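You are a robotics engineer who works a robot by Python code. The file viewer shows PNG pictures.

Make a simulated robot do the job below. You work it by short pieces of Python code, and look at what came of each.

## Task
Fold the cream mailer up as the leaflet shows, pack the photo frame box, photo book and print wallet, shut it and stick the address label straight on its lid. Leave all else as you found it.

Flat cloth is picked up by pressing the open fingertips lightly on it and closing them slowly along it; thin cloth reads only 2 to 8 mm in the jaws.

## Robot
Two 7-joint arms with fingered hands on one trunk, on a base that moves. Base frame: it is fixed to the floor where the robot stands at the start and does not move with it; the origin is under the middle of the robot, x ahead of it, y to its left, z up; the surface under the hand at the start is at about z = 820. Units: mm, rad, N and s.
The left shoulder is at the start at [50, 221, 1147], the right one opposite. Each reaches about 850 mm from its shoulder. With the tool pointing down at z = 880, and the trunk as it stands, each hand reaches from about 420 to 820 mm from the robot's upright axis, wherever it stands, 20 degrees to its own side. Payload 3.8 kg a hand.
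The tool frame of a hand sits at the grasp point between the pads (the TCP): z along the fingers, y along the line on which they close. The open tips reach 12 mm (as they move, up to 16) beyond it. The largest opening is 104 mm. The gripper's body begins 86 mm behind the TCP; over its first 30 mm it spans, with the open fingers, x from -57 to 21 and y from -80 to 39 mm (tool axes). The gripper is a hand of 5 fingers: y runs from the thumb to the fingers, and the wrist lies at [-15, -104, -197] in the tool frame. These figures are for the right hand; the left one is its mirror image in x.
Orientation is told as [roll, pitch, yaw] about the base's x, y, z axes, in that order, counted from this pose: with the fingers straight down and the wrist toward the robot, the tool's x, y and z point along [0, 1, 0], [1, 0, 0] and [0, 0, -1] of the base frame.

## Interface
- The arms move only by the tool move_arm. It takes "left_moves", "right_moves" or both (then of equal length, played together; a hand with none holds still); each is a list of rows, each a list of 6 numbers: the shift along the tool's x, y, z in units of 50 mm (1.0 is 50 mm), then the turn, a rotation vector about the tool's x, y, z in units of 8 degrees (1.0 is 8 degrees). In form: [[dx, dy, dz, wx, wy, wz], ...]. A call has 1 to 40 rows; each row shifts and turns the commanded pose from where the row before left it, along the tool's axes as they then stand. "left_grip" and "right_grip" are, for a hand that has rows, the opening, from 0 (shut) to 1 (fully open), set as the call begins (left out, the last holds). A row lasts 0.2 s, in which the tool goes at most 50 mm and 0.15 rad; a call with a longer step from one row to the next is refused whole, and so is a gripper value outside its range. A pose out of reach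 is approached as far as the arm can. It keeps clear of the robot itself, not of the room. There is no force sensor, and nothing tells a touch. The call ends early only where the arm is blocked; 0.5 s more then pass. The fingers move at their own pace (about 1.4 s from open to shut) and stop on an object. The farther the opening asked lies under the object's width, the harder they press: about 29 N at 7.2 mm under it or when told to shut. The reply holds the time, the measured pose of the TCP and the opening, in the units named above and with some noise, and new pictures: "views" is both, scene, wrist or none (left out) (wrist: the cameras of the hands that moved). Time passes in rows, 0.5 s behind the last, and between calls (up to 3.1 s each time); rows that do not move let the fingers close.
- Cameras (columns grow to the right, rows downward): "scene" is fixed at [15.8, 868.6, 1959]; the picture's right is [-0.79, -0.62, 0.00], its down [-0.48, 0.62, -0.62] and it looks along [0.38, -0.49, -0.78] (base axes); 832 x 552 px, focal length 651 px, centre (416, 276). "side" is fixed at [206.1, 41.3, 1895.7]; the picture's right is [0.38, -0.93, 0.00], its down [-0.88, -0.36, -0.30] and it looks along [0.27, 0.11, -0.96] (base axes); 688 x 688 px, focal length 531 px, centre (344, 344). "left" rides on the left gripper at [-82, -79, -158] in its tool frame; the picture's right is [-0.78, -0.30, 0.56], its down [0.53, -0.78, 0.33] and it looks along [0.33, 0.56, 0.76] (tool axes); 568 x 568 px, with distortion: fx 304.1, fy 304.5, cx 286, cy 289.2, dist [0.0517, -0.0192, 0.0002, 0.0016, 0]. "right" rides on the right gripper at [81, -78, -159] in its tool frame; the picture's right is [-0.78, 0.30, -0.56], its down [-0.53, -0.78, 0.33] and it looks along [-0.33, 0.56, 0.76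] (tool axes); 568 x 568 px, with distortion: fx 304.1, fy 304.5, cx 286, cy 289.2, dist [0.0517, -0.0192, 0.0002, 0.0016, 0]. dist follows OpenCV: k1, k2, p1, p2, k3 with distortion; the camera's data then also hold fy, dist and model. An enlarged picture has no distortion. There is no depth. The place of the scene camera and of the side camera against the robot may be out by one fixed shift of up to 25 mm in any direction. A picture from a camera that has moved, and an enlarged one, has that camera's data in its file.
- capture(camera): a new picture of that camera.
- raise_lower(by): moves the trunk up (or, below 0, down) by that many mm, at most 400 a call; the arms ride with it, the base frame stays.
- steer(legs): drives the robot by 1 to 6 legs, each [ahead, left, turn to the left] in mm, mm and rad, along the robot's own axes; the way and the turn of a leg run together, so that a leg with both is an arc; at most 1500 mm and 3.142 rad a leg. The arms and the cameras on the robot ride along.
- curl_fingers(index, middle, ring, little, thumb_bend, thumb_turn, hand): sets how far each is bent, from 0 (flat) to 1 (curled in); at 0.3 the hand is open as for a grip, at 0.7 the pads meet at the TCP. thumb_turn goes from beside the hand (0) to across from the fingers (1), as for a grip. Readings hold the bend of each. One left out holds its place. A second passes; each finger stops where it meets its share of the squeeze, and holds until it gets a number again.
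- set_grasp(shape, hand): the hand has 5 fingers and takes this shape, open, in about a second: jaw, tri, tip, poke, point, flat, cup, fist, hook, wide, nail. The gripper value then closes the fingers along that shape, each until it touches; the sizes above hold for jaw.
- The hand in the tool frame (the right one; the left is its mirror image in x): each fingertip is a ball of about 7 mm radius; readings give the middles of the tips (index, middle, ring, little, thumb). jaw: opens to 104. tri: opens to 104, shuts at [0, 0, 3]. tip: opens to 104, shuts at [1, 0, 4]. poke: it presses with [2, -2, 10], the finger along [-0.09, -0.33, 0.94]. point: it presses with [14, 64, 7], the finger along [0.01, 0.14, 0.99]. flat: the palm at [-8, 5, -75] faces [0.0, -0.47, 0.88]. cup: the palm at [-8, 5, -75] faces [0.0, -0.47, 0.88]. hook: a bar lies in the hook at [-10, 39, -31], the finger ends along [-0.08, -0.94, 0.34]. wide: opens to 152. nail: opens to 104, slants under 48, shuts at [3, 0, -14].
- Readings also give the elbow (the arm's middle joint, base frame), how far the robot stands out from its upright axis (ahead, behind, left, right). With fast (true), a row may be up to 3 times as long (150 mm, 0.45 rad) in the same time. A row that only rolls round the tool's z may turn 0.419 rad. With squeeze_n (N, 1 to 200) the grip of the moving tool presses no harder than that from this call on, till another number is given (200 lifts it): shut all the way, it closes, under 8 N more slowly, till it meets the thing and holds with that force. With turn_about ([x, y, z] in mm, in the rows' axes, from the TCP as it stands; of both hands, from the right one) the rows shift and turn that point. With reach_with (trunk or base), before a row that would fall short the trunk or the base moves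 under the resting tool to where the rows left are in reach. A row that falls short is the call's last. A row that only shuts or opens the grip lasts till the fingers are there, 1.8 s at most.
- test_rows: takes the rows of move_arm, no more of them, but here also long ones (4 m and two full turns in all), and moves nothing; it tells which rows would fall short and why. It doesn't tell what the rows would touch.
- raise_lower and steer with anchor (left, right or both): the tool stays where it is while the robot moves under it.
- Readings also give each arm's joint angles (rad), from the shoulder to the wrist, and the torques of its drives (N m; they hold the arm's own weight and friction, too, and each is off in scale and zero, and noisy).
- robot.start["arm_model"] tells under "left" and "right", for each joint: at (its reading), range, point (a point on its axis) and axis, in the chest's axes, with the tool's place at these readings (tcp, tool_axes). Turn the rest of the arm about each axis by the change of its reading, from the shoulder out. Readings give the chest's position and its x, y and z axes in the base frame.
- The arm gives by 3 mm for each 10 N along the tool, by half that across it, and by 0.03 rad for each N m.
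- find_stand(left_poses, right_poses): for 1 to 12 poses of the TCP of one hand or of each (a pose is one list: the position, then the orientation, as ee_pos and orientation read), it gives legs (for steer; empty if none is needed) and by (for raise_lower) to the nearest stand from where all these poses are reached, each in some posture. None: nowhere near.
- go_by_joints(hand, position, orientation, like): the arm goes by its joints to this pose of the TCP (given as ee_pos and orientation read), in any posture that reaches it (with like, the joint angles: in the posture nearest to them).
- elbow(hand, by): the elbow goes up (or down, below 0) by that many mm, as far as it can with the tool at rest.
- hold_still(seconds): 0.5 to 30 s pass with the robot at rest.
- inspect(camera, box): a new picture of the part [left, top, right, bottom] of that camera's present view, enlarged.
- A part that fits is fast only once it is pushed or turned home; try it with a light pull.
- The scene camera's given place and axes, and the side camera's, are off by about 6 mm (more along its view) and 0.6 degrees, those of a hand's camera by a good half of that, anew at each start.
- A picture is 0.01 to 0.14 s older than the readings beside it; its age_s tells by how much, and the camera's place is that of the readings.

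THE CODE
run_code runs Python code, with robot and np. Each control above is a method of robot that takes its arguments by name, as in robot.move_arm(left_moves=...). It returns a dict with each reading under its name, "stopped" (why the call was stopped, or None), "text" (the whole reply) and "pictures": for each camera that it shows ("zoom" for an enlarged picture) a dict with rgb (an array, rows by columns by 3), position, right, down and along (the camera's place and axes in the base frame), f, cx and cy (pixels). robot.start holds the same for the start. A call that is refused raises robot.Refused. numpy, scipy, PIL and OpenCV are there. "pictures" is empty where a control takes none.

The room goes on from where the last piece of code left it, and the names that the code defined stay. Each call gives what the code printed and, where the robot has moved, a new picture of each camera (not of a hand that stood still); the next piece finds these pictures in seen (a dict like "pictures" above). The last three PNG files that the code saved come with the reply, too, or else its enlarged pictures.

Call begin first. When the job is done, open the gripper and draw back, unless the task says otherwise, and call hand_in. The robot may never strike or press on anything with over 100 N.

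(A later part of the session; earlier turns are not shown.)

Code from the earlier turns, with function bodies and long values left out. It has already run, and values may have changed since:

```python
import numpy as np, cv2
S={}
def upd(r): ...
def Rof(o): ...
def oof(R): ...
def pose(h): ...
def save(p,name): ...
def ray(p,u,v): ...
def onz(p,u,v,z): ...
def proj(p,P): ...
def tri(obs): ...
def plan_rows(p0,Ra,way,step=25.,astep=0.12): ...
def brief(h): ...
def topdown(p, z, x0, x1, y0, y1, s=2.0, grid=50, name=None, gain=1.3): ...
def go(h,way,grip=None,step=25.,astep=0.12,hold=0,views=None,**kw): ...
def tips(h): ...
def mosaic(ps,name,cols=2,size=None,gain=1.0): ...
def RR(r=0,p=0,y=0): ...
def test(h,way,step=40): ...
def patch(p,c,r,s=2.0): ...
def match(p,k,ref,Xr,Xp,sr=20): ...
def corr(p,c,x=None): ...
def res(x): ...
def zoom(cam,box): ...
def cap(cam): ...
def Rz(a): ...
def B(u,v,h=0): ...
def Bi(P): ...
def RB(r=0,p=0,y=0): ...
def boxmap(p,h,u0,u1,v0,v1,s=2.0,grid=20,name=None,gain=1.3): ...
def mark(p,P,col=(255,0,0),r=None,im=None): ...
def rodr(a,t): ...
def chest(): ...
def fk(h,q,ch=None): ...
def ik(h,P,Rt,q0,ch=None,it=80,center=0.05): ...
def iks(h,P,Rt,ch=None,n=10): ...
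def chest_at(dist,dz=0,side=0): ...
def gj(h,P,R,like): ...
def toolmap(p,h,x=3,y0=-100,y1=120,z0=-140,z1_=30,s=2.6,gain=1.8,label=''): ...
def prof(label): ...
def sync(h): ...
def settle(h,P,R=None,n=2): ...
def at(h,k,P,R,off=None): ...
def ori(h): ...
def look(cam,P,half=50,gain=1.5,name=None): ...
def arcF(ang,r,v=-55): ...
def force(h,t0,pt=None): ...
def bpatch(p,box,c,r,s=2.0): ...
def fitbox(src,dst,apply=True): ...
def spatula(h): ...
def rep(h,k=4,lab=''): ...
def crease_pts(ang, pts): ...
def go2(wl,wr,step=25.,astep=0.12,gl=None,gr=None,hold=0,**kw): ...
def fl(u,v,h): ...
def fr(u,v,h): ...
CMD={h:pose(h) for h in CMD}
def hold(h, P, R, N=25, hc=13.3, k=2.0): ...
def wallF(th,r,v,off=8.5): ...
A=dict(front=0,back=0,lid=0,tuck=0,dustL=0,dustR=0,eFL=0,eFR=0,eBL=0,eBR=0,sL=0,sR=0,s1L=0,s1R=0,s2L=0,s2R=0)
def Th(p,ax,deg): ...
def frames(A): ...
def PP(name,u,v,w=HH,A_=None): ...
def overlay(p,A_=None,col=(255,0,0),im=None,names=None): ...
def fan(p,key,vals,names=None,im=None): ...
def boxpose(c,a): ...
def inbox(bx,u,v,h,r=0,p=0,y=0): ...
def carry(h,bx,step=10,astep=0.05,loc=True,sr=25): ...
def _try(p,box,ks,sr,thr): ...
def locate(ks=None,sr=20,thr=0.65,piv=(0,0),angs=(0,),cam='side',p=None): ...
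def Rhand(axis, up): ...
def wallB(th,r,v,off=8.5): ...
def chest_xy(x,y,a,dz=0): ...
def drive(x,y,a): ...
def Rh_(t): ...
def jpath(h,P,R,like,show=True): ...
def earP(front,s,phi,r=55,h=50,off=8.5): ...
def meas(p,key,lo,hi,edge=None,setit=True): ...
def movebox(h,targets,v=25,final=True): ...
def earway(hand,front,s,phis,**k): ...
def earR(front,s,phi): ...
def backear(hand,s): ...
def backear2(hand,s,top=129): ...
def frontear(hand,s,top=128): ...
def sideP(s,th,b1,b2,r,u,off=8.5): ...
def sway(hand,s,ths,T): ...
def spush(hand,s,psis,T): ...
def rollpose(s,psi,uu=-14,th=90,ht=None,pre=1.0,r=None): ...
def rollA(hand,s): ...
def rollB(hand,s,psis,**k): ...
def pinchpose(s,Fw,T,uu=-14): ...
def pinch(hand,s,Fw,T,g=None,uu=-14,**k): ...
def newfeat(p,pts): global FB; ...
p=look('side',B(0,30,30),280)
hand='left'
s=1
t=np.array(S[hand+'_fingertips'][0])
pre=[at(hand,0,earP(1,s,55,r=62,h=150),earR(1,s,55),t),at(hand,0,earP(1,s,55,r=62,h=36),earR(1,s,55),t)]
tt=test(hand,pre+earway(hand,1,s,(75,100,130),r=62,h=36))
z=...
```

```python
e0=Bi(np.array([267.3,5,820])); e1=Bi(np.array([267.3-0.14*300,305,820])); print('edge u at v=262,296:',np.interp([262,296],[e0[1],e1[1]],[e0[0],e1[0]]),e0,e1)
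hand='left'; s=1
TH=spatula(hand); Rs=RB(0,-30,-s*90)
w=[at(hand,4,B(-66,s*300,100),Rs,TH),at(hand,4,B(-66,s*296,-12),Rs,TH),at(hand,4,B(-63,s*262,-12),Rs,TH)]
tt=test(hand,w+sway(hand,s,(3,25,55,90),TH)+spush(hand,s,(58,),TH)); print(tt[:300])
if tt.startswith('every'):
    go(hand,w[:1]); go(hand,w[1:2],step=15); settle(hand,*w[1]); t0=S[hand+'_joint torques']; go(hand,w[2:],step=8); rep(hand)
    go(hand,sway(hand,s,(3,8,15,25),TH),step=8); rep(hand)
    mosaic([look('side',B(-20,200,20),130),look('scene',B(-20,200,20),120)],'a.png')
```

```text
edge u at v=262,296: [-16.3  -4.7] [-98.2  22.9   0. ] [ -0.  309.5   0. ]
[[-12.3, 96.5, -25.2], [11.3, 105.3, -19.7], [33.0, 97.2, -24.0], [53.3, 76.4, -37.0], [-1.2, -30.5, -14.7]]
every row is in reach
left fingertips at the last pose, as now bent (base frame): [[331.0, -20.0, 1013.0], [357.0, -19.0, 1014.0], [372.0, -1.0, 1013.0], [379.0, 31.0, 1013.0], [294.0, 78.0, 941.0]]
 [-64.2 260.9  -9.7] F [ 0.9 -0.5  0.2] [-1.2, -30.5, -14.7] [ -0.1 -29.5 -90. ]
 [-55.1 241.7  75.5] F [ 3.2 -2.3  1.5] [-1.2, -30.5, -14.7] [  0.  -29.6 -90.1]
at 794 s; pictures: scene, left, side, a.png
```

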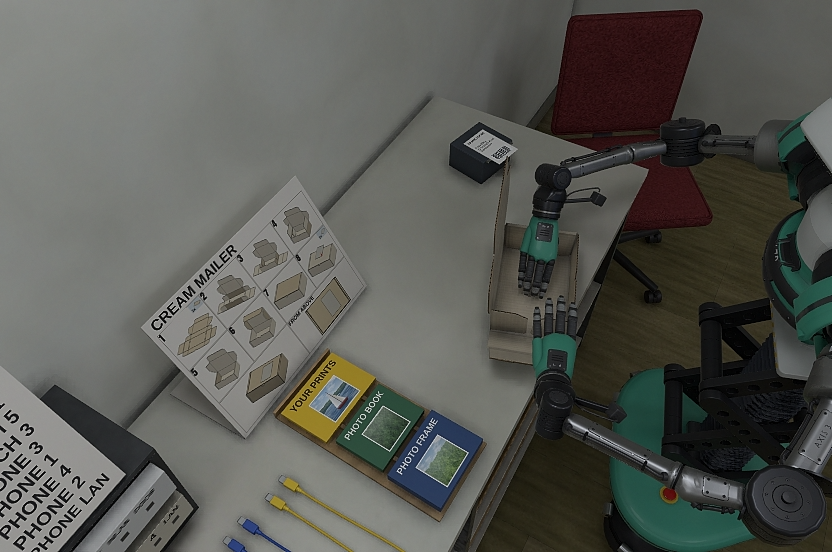

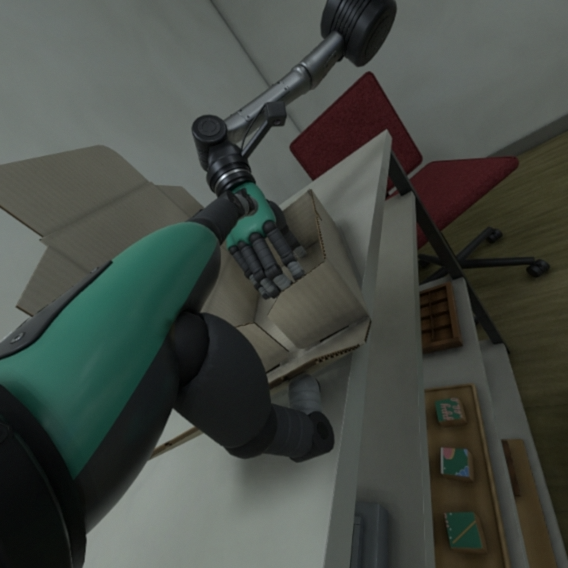

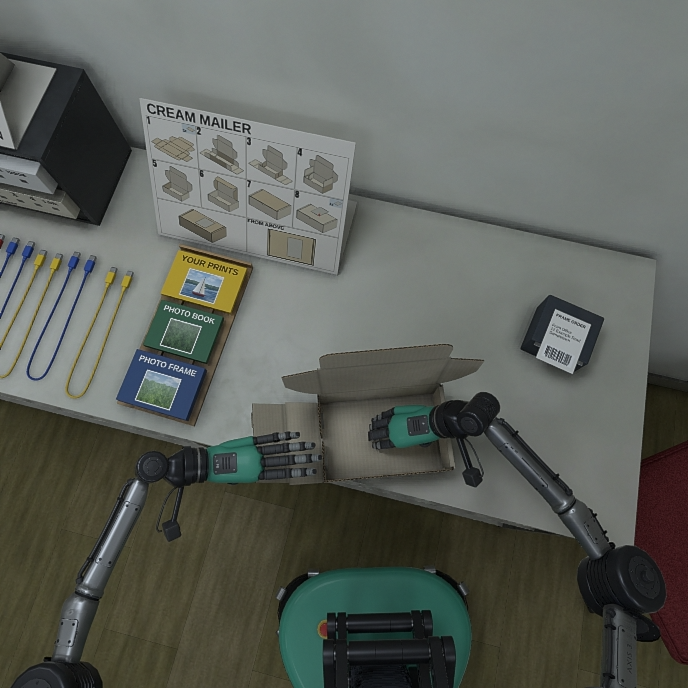

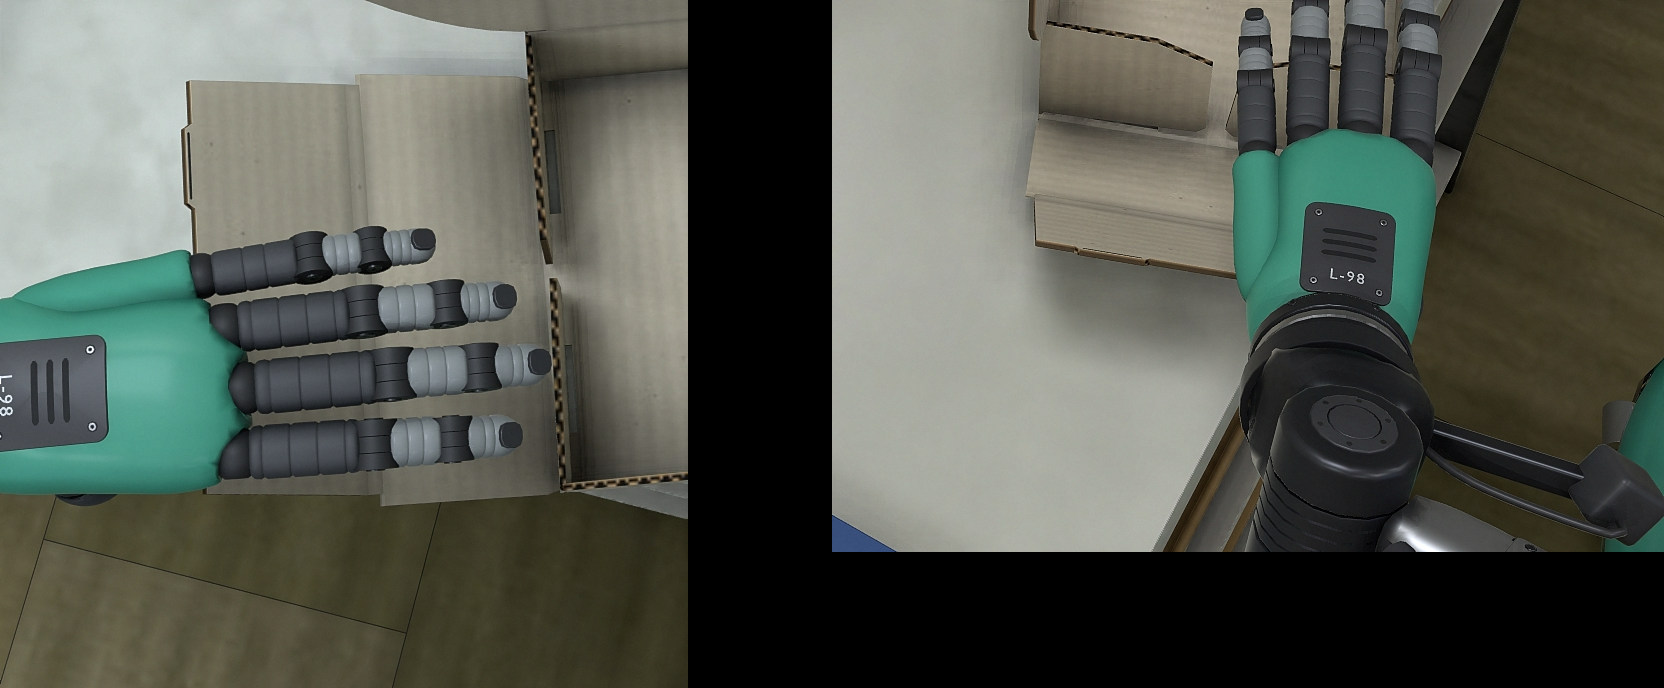

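```python
go(hand,sway(hand,s,(35,45,55,65,75,83,90),TH),step=8); rep(hand)
i1=look('scene',B(0,130,70),120)
go(hand,spush(hand,s,(35,47,58),TH),step=8); rep(hand)
i2=look('scene',B(0,130,70),120)
go(hand,spush(hand,s,(45,30),TH)+sway(hand,s,(85,72,60,48,40),TH),step=10)
go(hand,[at(hand,4,B(-50,s*270,105),Rs,TH),at(hand,4,B(-50,s*300,150),Rs,TH)],step=15)
upd(robot.set_grasp(shape='jaw',hand=hand)); upd(robot.hold_still(seconds=1.0))
z=look('side',B(0,150,50),130); z2=look('scene',B(0,150,60),120); r=cap('right')
A.update(sL=62,s1L=10.5,s2L=10.5)
mosaic([i1,i2,overlay(z,names=['sL','s1L','s2L','floor']),overlay(z2,names=['sL','s1L','s2L','floor'])],'a.png')
```

```text
[-47.2 107.9 140.2] F [  5.4 -10.5   1.7] [-1.2, -30.5, -14.7] [ -0.2 -29.6 -90.1]
 [-42.4  74.8 120.4] F [  5.9 -11.2  -0.2] [-1.2, -30.5, -14.7] [ -0.2 -29.5 -90. ]
at 810 s; pictures: scene, left, side, a.png
```

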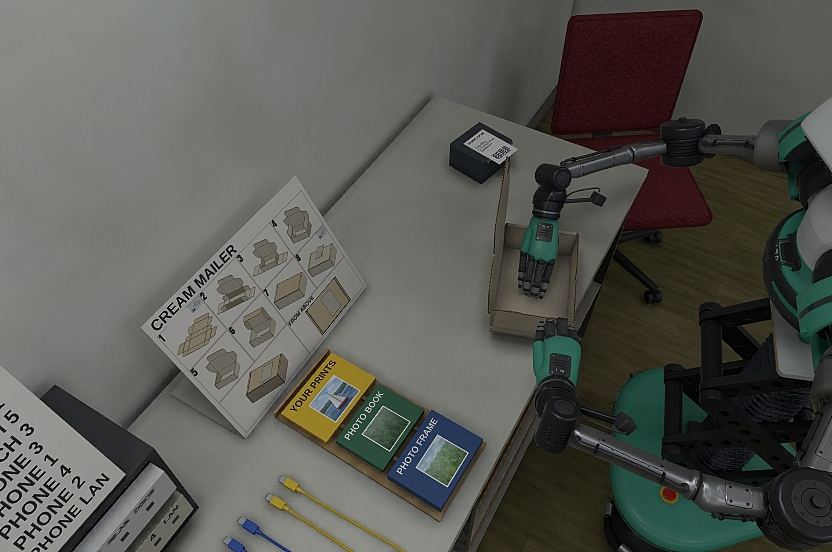

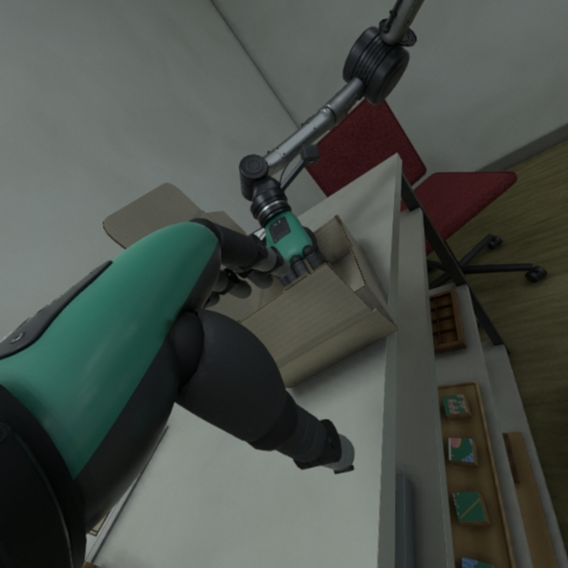

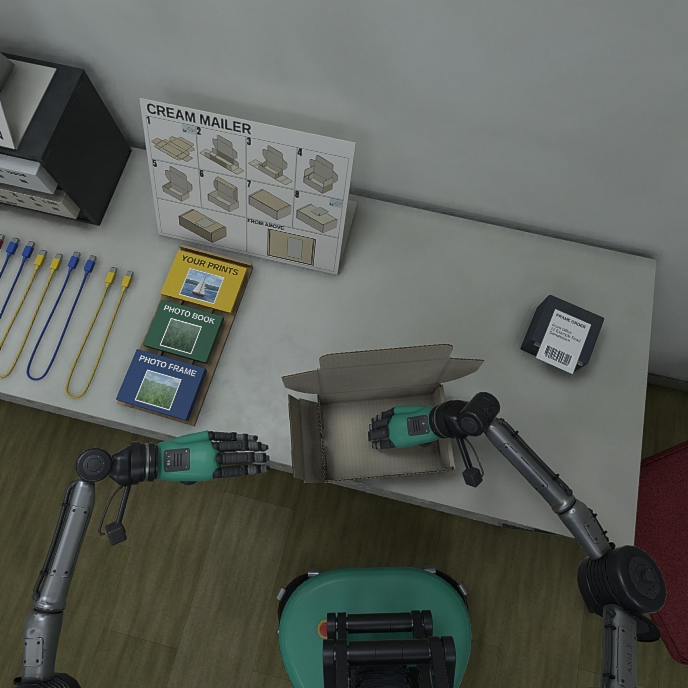

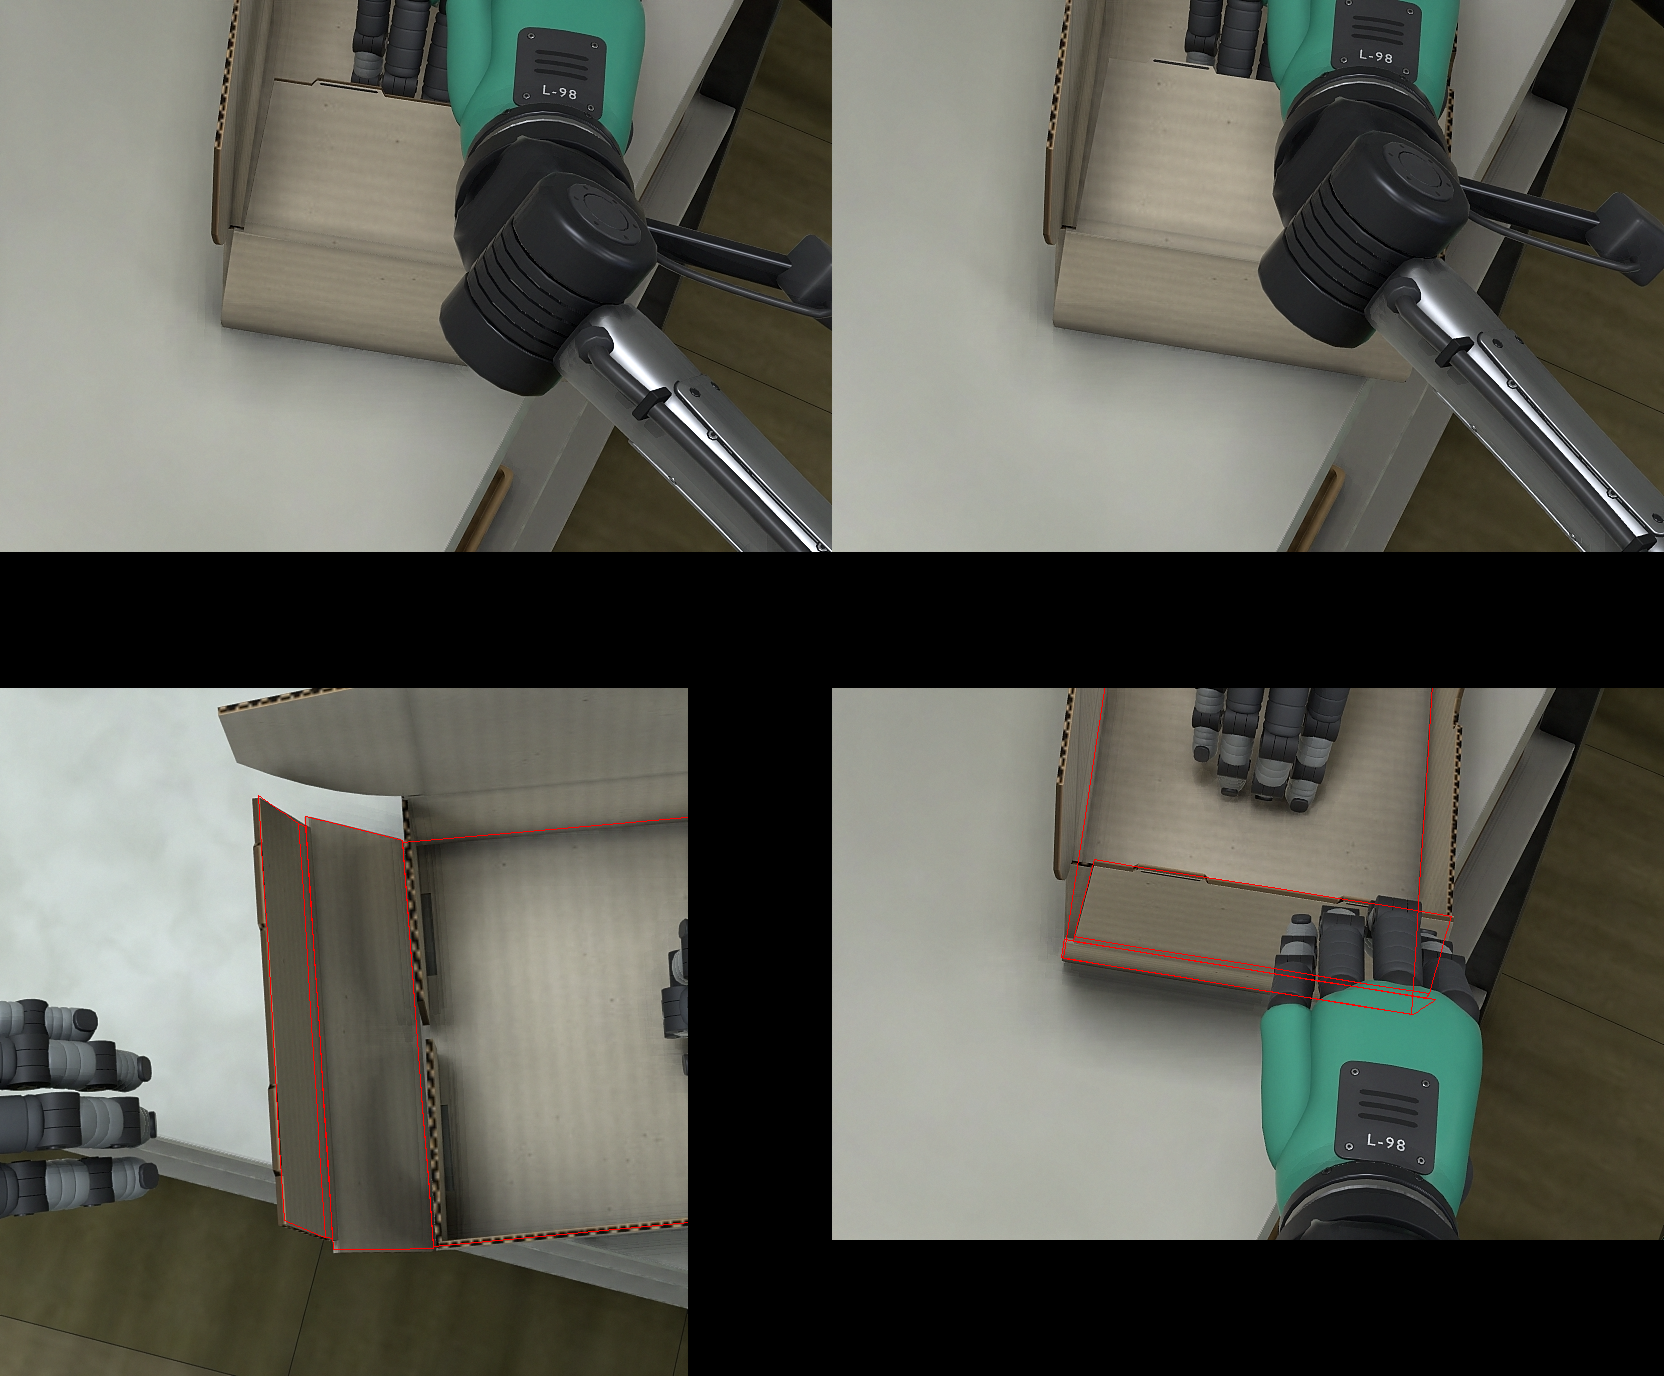

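```python
w,g=rollA(hand,s)
tt=test(hand,w+[rollpose(s,ps)[:2] for ps in (60,90,120,162)]); print(tt[:300])
if tt.startswith('every'):
    go(hand,w[:1],grip=g,hold=3); settle(hand,*w[0]); t0=S[hand+'_joint torques']; go(hand,w[1:],step=8)
    rollB(hand,s,(60,75,90,105,120))
    z=look('side',B(0,110,50),130); z2=look('scene',B(0,110,60),120); r=cap('right')
    mosaic([z,z2,r],'a.png')
```

```text
every row is in reach
left fingertips at the last pose, as now bent (base frame): [[322.0, 66.0, 848.0], [337.0, 73.0, 847.0], [353.0, 80.0, 850.0], [365.0, 90.0, 869.0], [274.0, 174.0, 853.0]]
60 g 0.67 want [ 74.4 116.7] index [-21.9  75.9 116.5] mid [ -4.2  75.  116.8] thumb [-15.3 133.9  53.9]
75 g 0.66 want [ 65.8 103. ] index [-20.4  67.7 102.2] mid [ -3.8  67.8 102.9] thumb [-14.4 135.3  51.8]
90 g 0.62 want [61.1 87.6] index [-20.3  61.4  85.9] mid [-3.4 62.1 85.7] thumb [-15.1 136.1  50.2]
105 g 0.59 want [60.3 71.7] index [-20.3  61.7  69.3] mid [-3.4 62.  69.8] thumb [-14.8 134.2  44.8]
120 g 0.52 want [64.3 56.5] index [-21.1  64.9  57.7] mid [-4.2 64.7 57.3] thumb [-15.9 130.8  43.4]
at 826 s; pictures: scene, left, side, a.png
```

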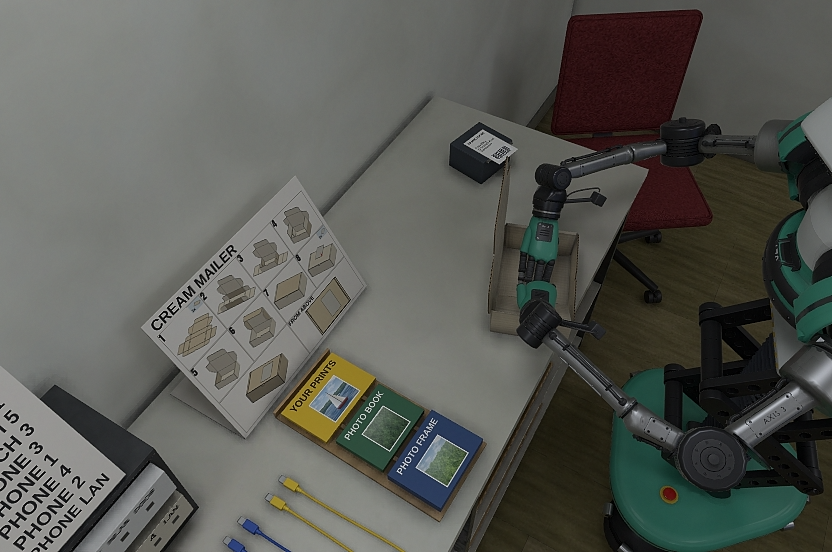

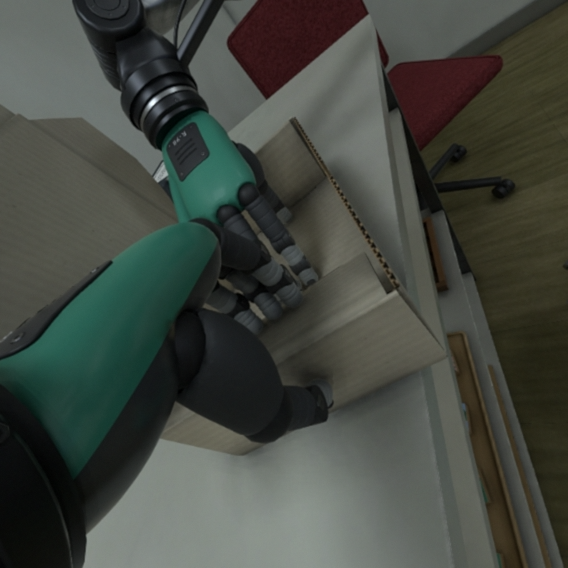

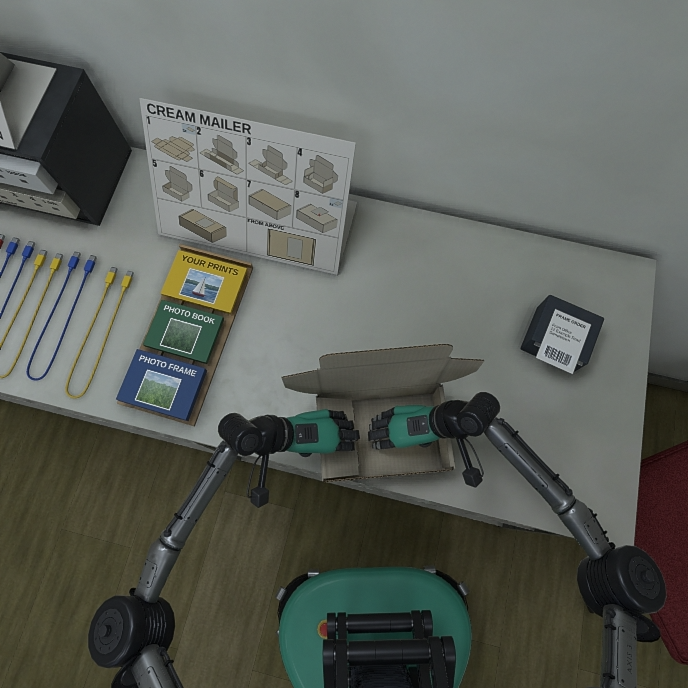

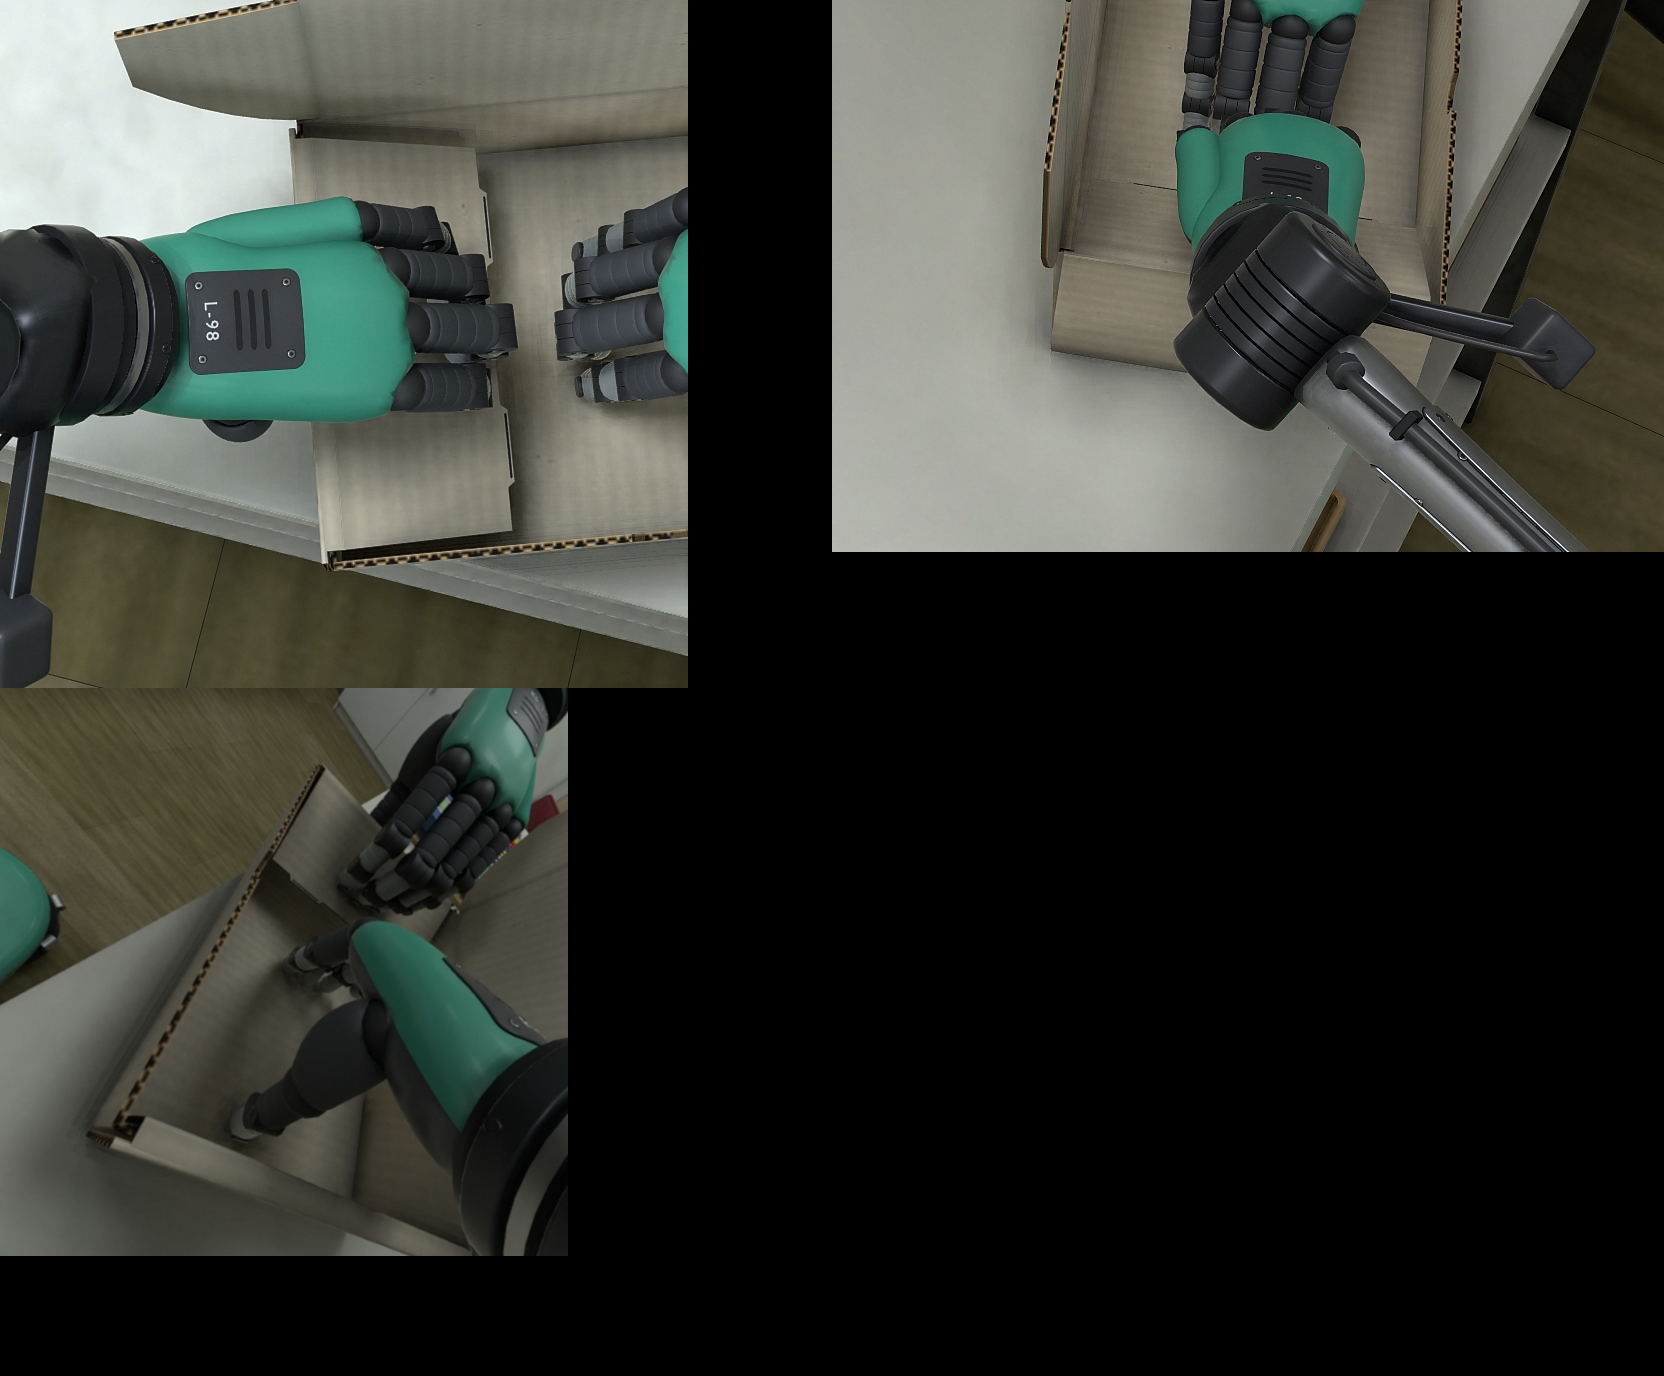

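```python
rollB(hand,s,(132,144,154,162))
t0=S[hand+'_joint torques']
pinch(hand,s,(86,30),(132.5,32)); pinch(hand,s,(83,17),(132.5,25)); pinch(hand,s,(92,16),(131.5,23))
r1=look('right',B(0,110,15),90,gain=1.4)
pinch(hand,s,(104,18),(131.5,22),g=0.0,hold=3)
z=look('side',B(0,110,30),110); r2=look('right',B(0,110,15),90,gain=1.4)
mosaic([r1,r2,z],'a.png')
```

```text
132 g 0.46 want [70.2 45.7] index [-19.2  70.7  47. ] mid [-2.4 70.7 47.2] thumb [-13.5 132.2  39.5]
144 g 0.38 want [78.1 36.6] index [-19.7  79.7  37.2] mid [-3.4 78.8 36.7] thumb [-14.3 131.6  33.6]
154 g 0.30 want [86.  30.8] index [-20.9  92.4  30.9] mid [-3.7 91.2 31. ] thumb [-15.7 129.2  31.5]
162 g 0.23 want [92.9 27.7] index [-21.3  95.1  31.9] mid [-4.2 93.8 31.2] thumb [-15.6 130.6  32.2]
g 0.31 index [-21.7  87.1  30.4] mid [-3.1 87.6 29.2] ring [10.7 86.3 34.1] thumb [-15.8 131.1  33. ] w 32.3 F [ 0.3 -0.5  4.2]
g 0.35 index [-20.   85.2  17.3] mid [-2.1 84.2 15.8] ring [12.7 84.8 21.2] thumb [-14.3 130.2  24.9] w 36.2 F [ 1.3 -2.   5.4]
g 0.25 index [-20.1  96.   15.3] mid [-2.4 94.9 16.1] ring [13.1 96.  19.9] thumb [-13.5 129.4  24. ] w 28.2 F [ 0.7 -7.   5.4]
g 0.00 index [-20.3 109.8  18.6] mid [ -3.1 108.9  18.6] ring [ 12.8 106.7  21. ] thumb [-13.5 128.4  22.2] w 13.2 F [-0.6 -8.6  4.2]
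at 834 s; pictures: scene, left, side, a.png
```

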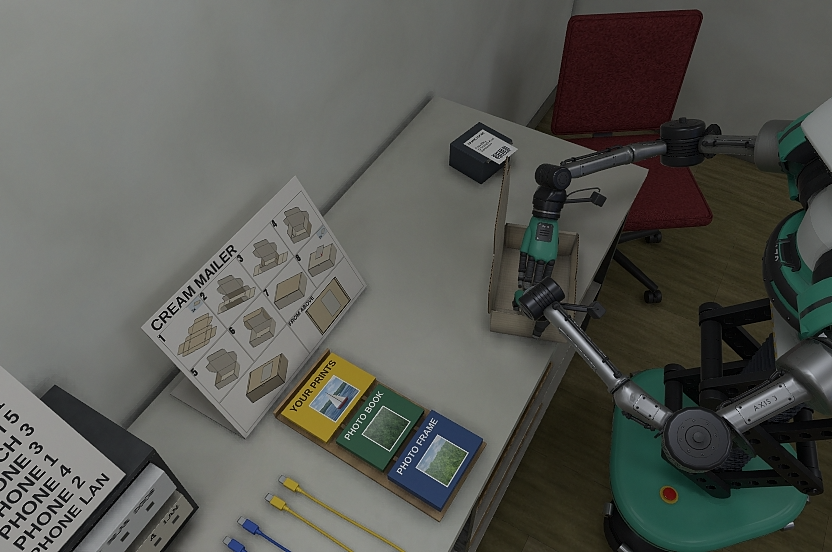

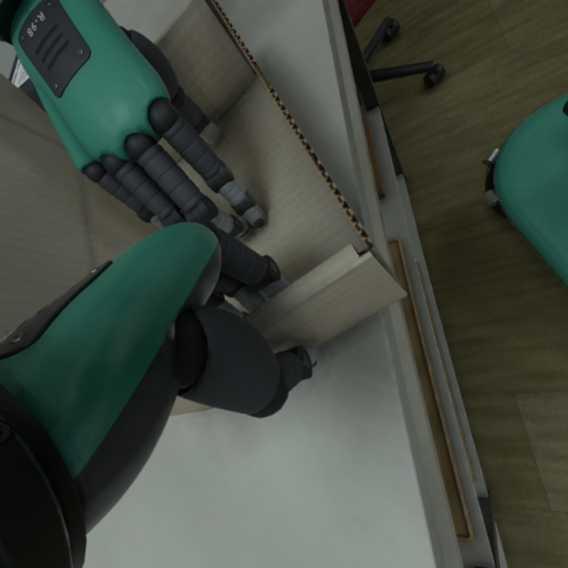

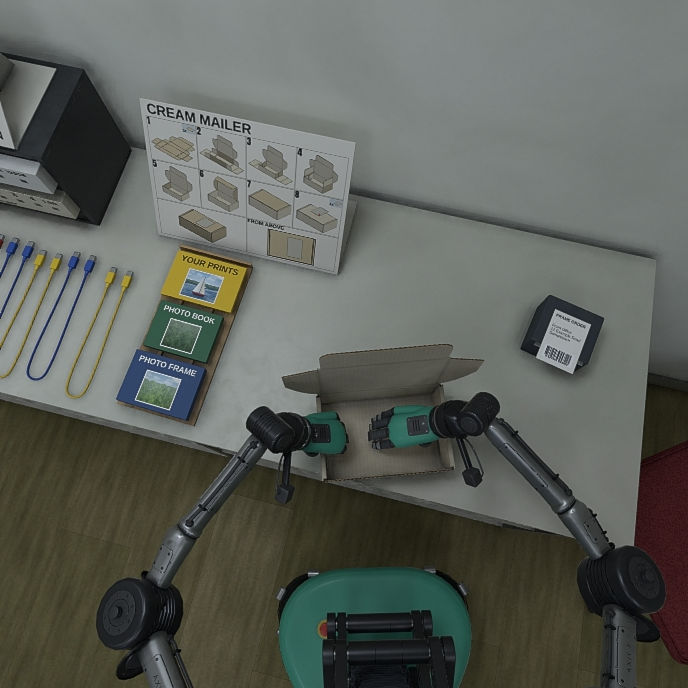

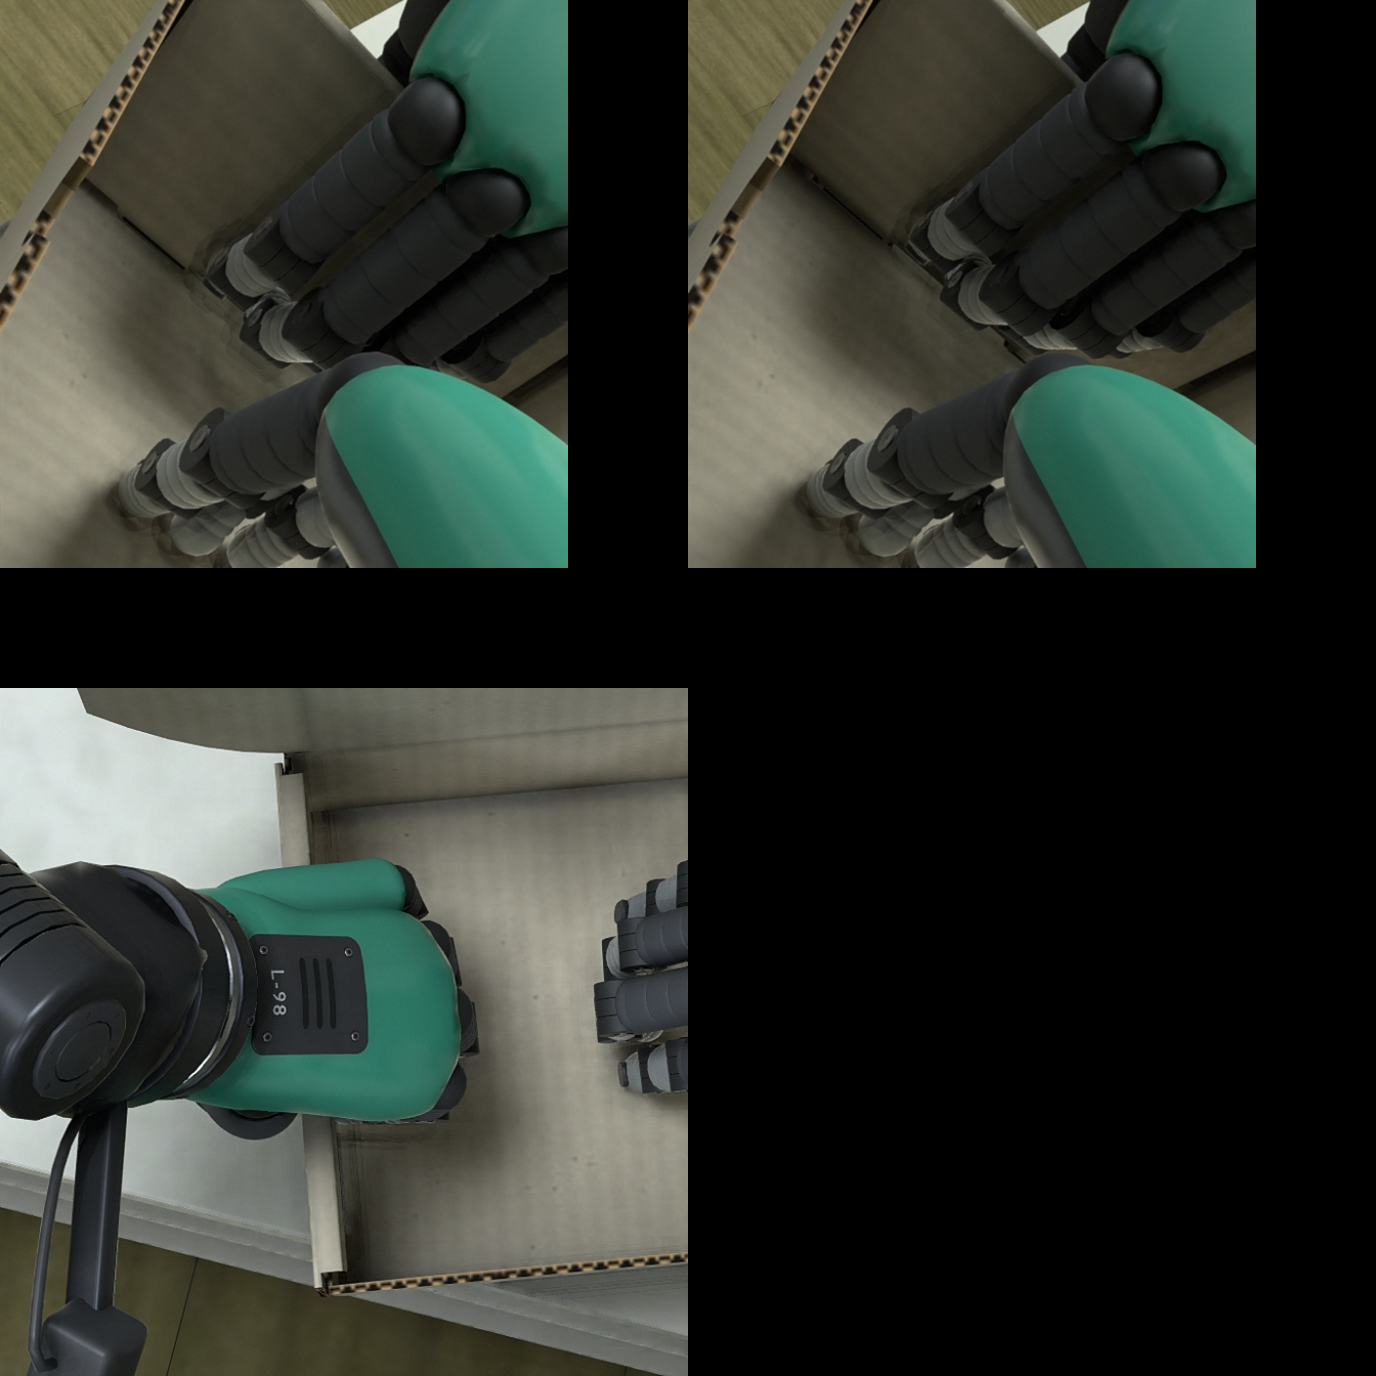

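```python
go('left',(CMD['left'][0],None),grip=0.3,hold=4)
r1=look('right',B(0,110,15),90,gain=1.5)
go('left',(CMD['left'][0]+[0,0,110],None),grip=0.4,step=20)
go('left',(B(-50,230,170),RB(0,0,-90)))
A.update(sL=90,s1L=90,s2L=90,eFL=90)
z=look('side',B(0,20,30),170); r2=look('right',B(0,110,15),90,gain=1.5)
mosaic([r1,r2,z],'a.png',cols=3)
```

```text
at 839 s; pictures: scene, left, side
```

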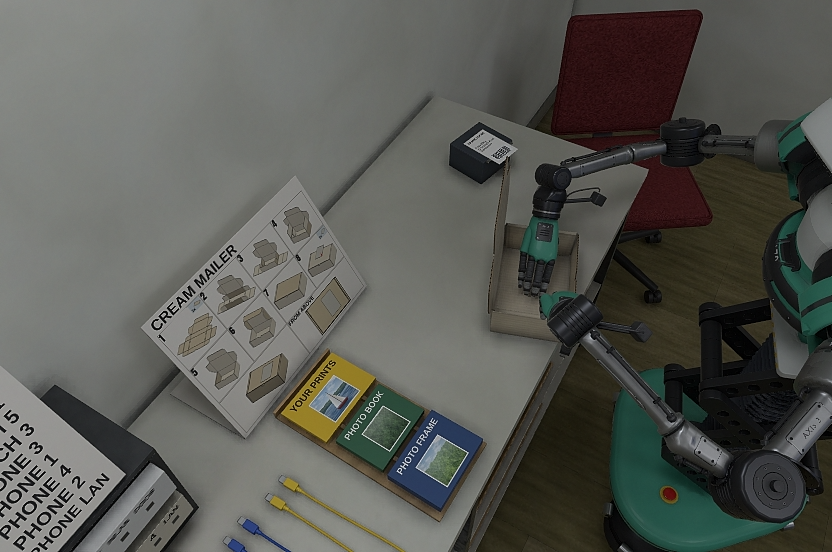

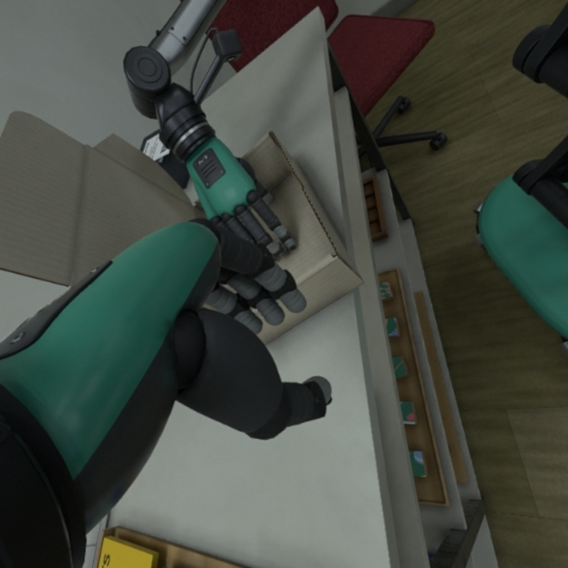

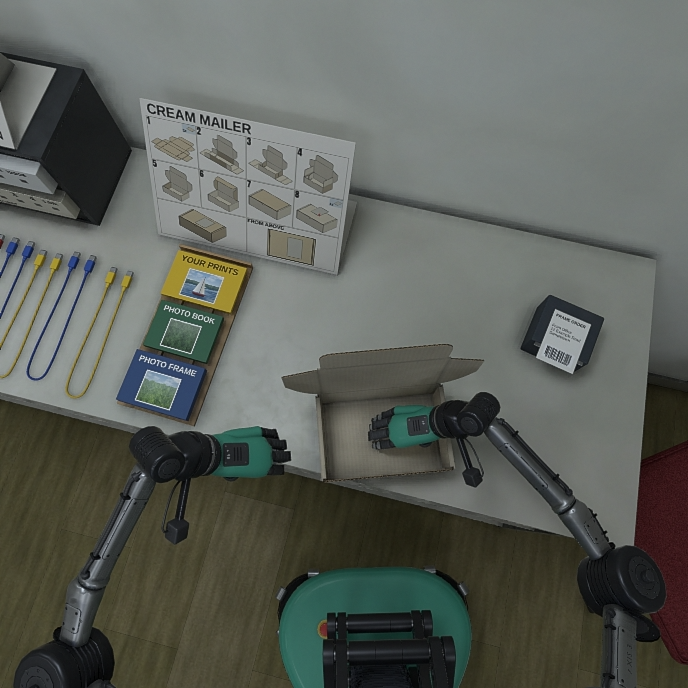

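```python
mosaic([r1,r2,z],'a.png',cols=2)
l1=zoom('side',[135,95,365,285]); l1['rgb']=np.clip(l1['rgb']*1.4,0,255).astype(np.uint8)
l2=zoom('scene',[135,170,375,445]); l2['rgb']=np.clip(l2['rgb']*1.5,0,255).astype(np.uint8)
mosaic([l1,l2],'b.png')
t1=look('side',[420,490,850],230); t2=look('scene',[420,490,850],190)
mosaic([t1,t2],'c.png')
```

```text
at 839 s; pictures: a.png, b.png, c.png
```

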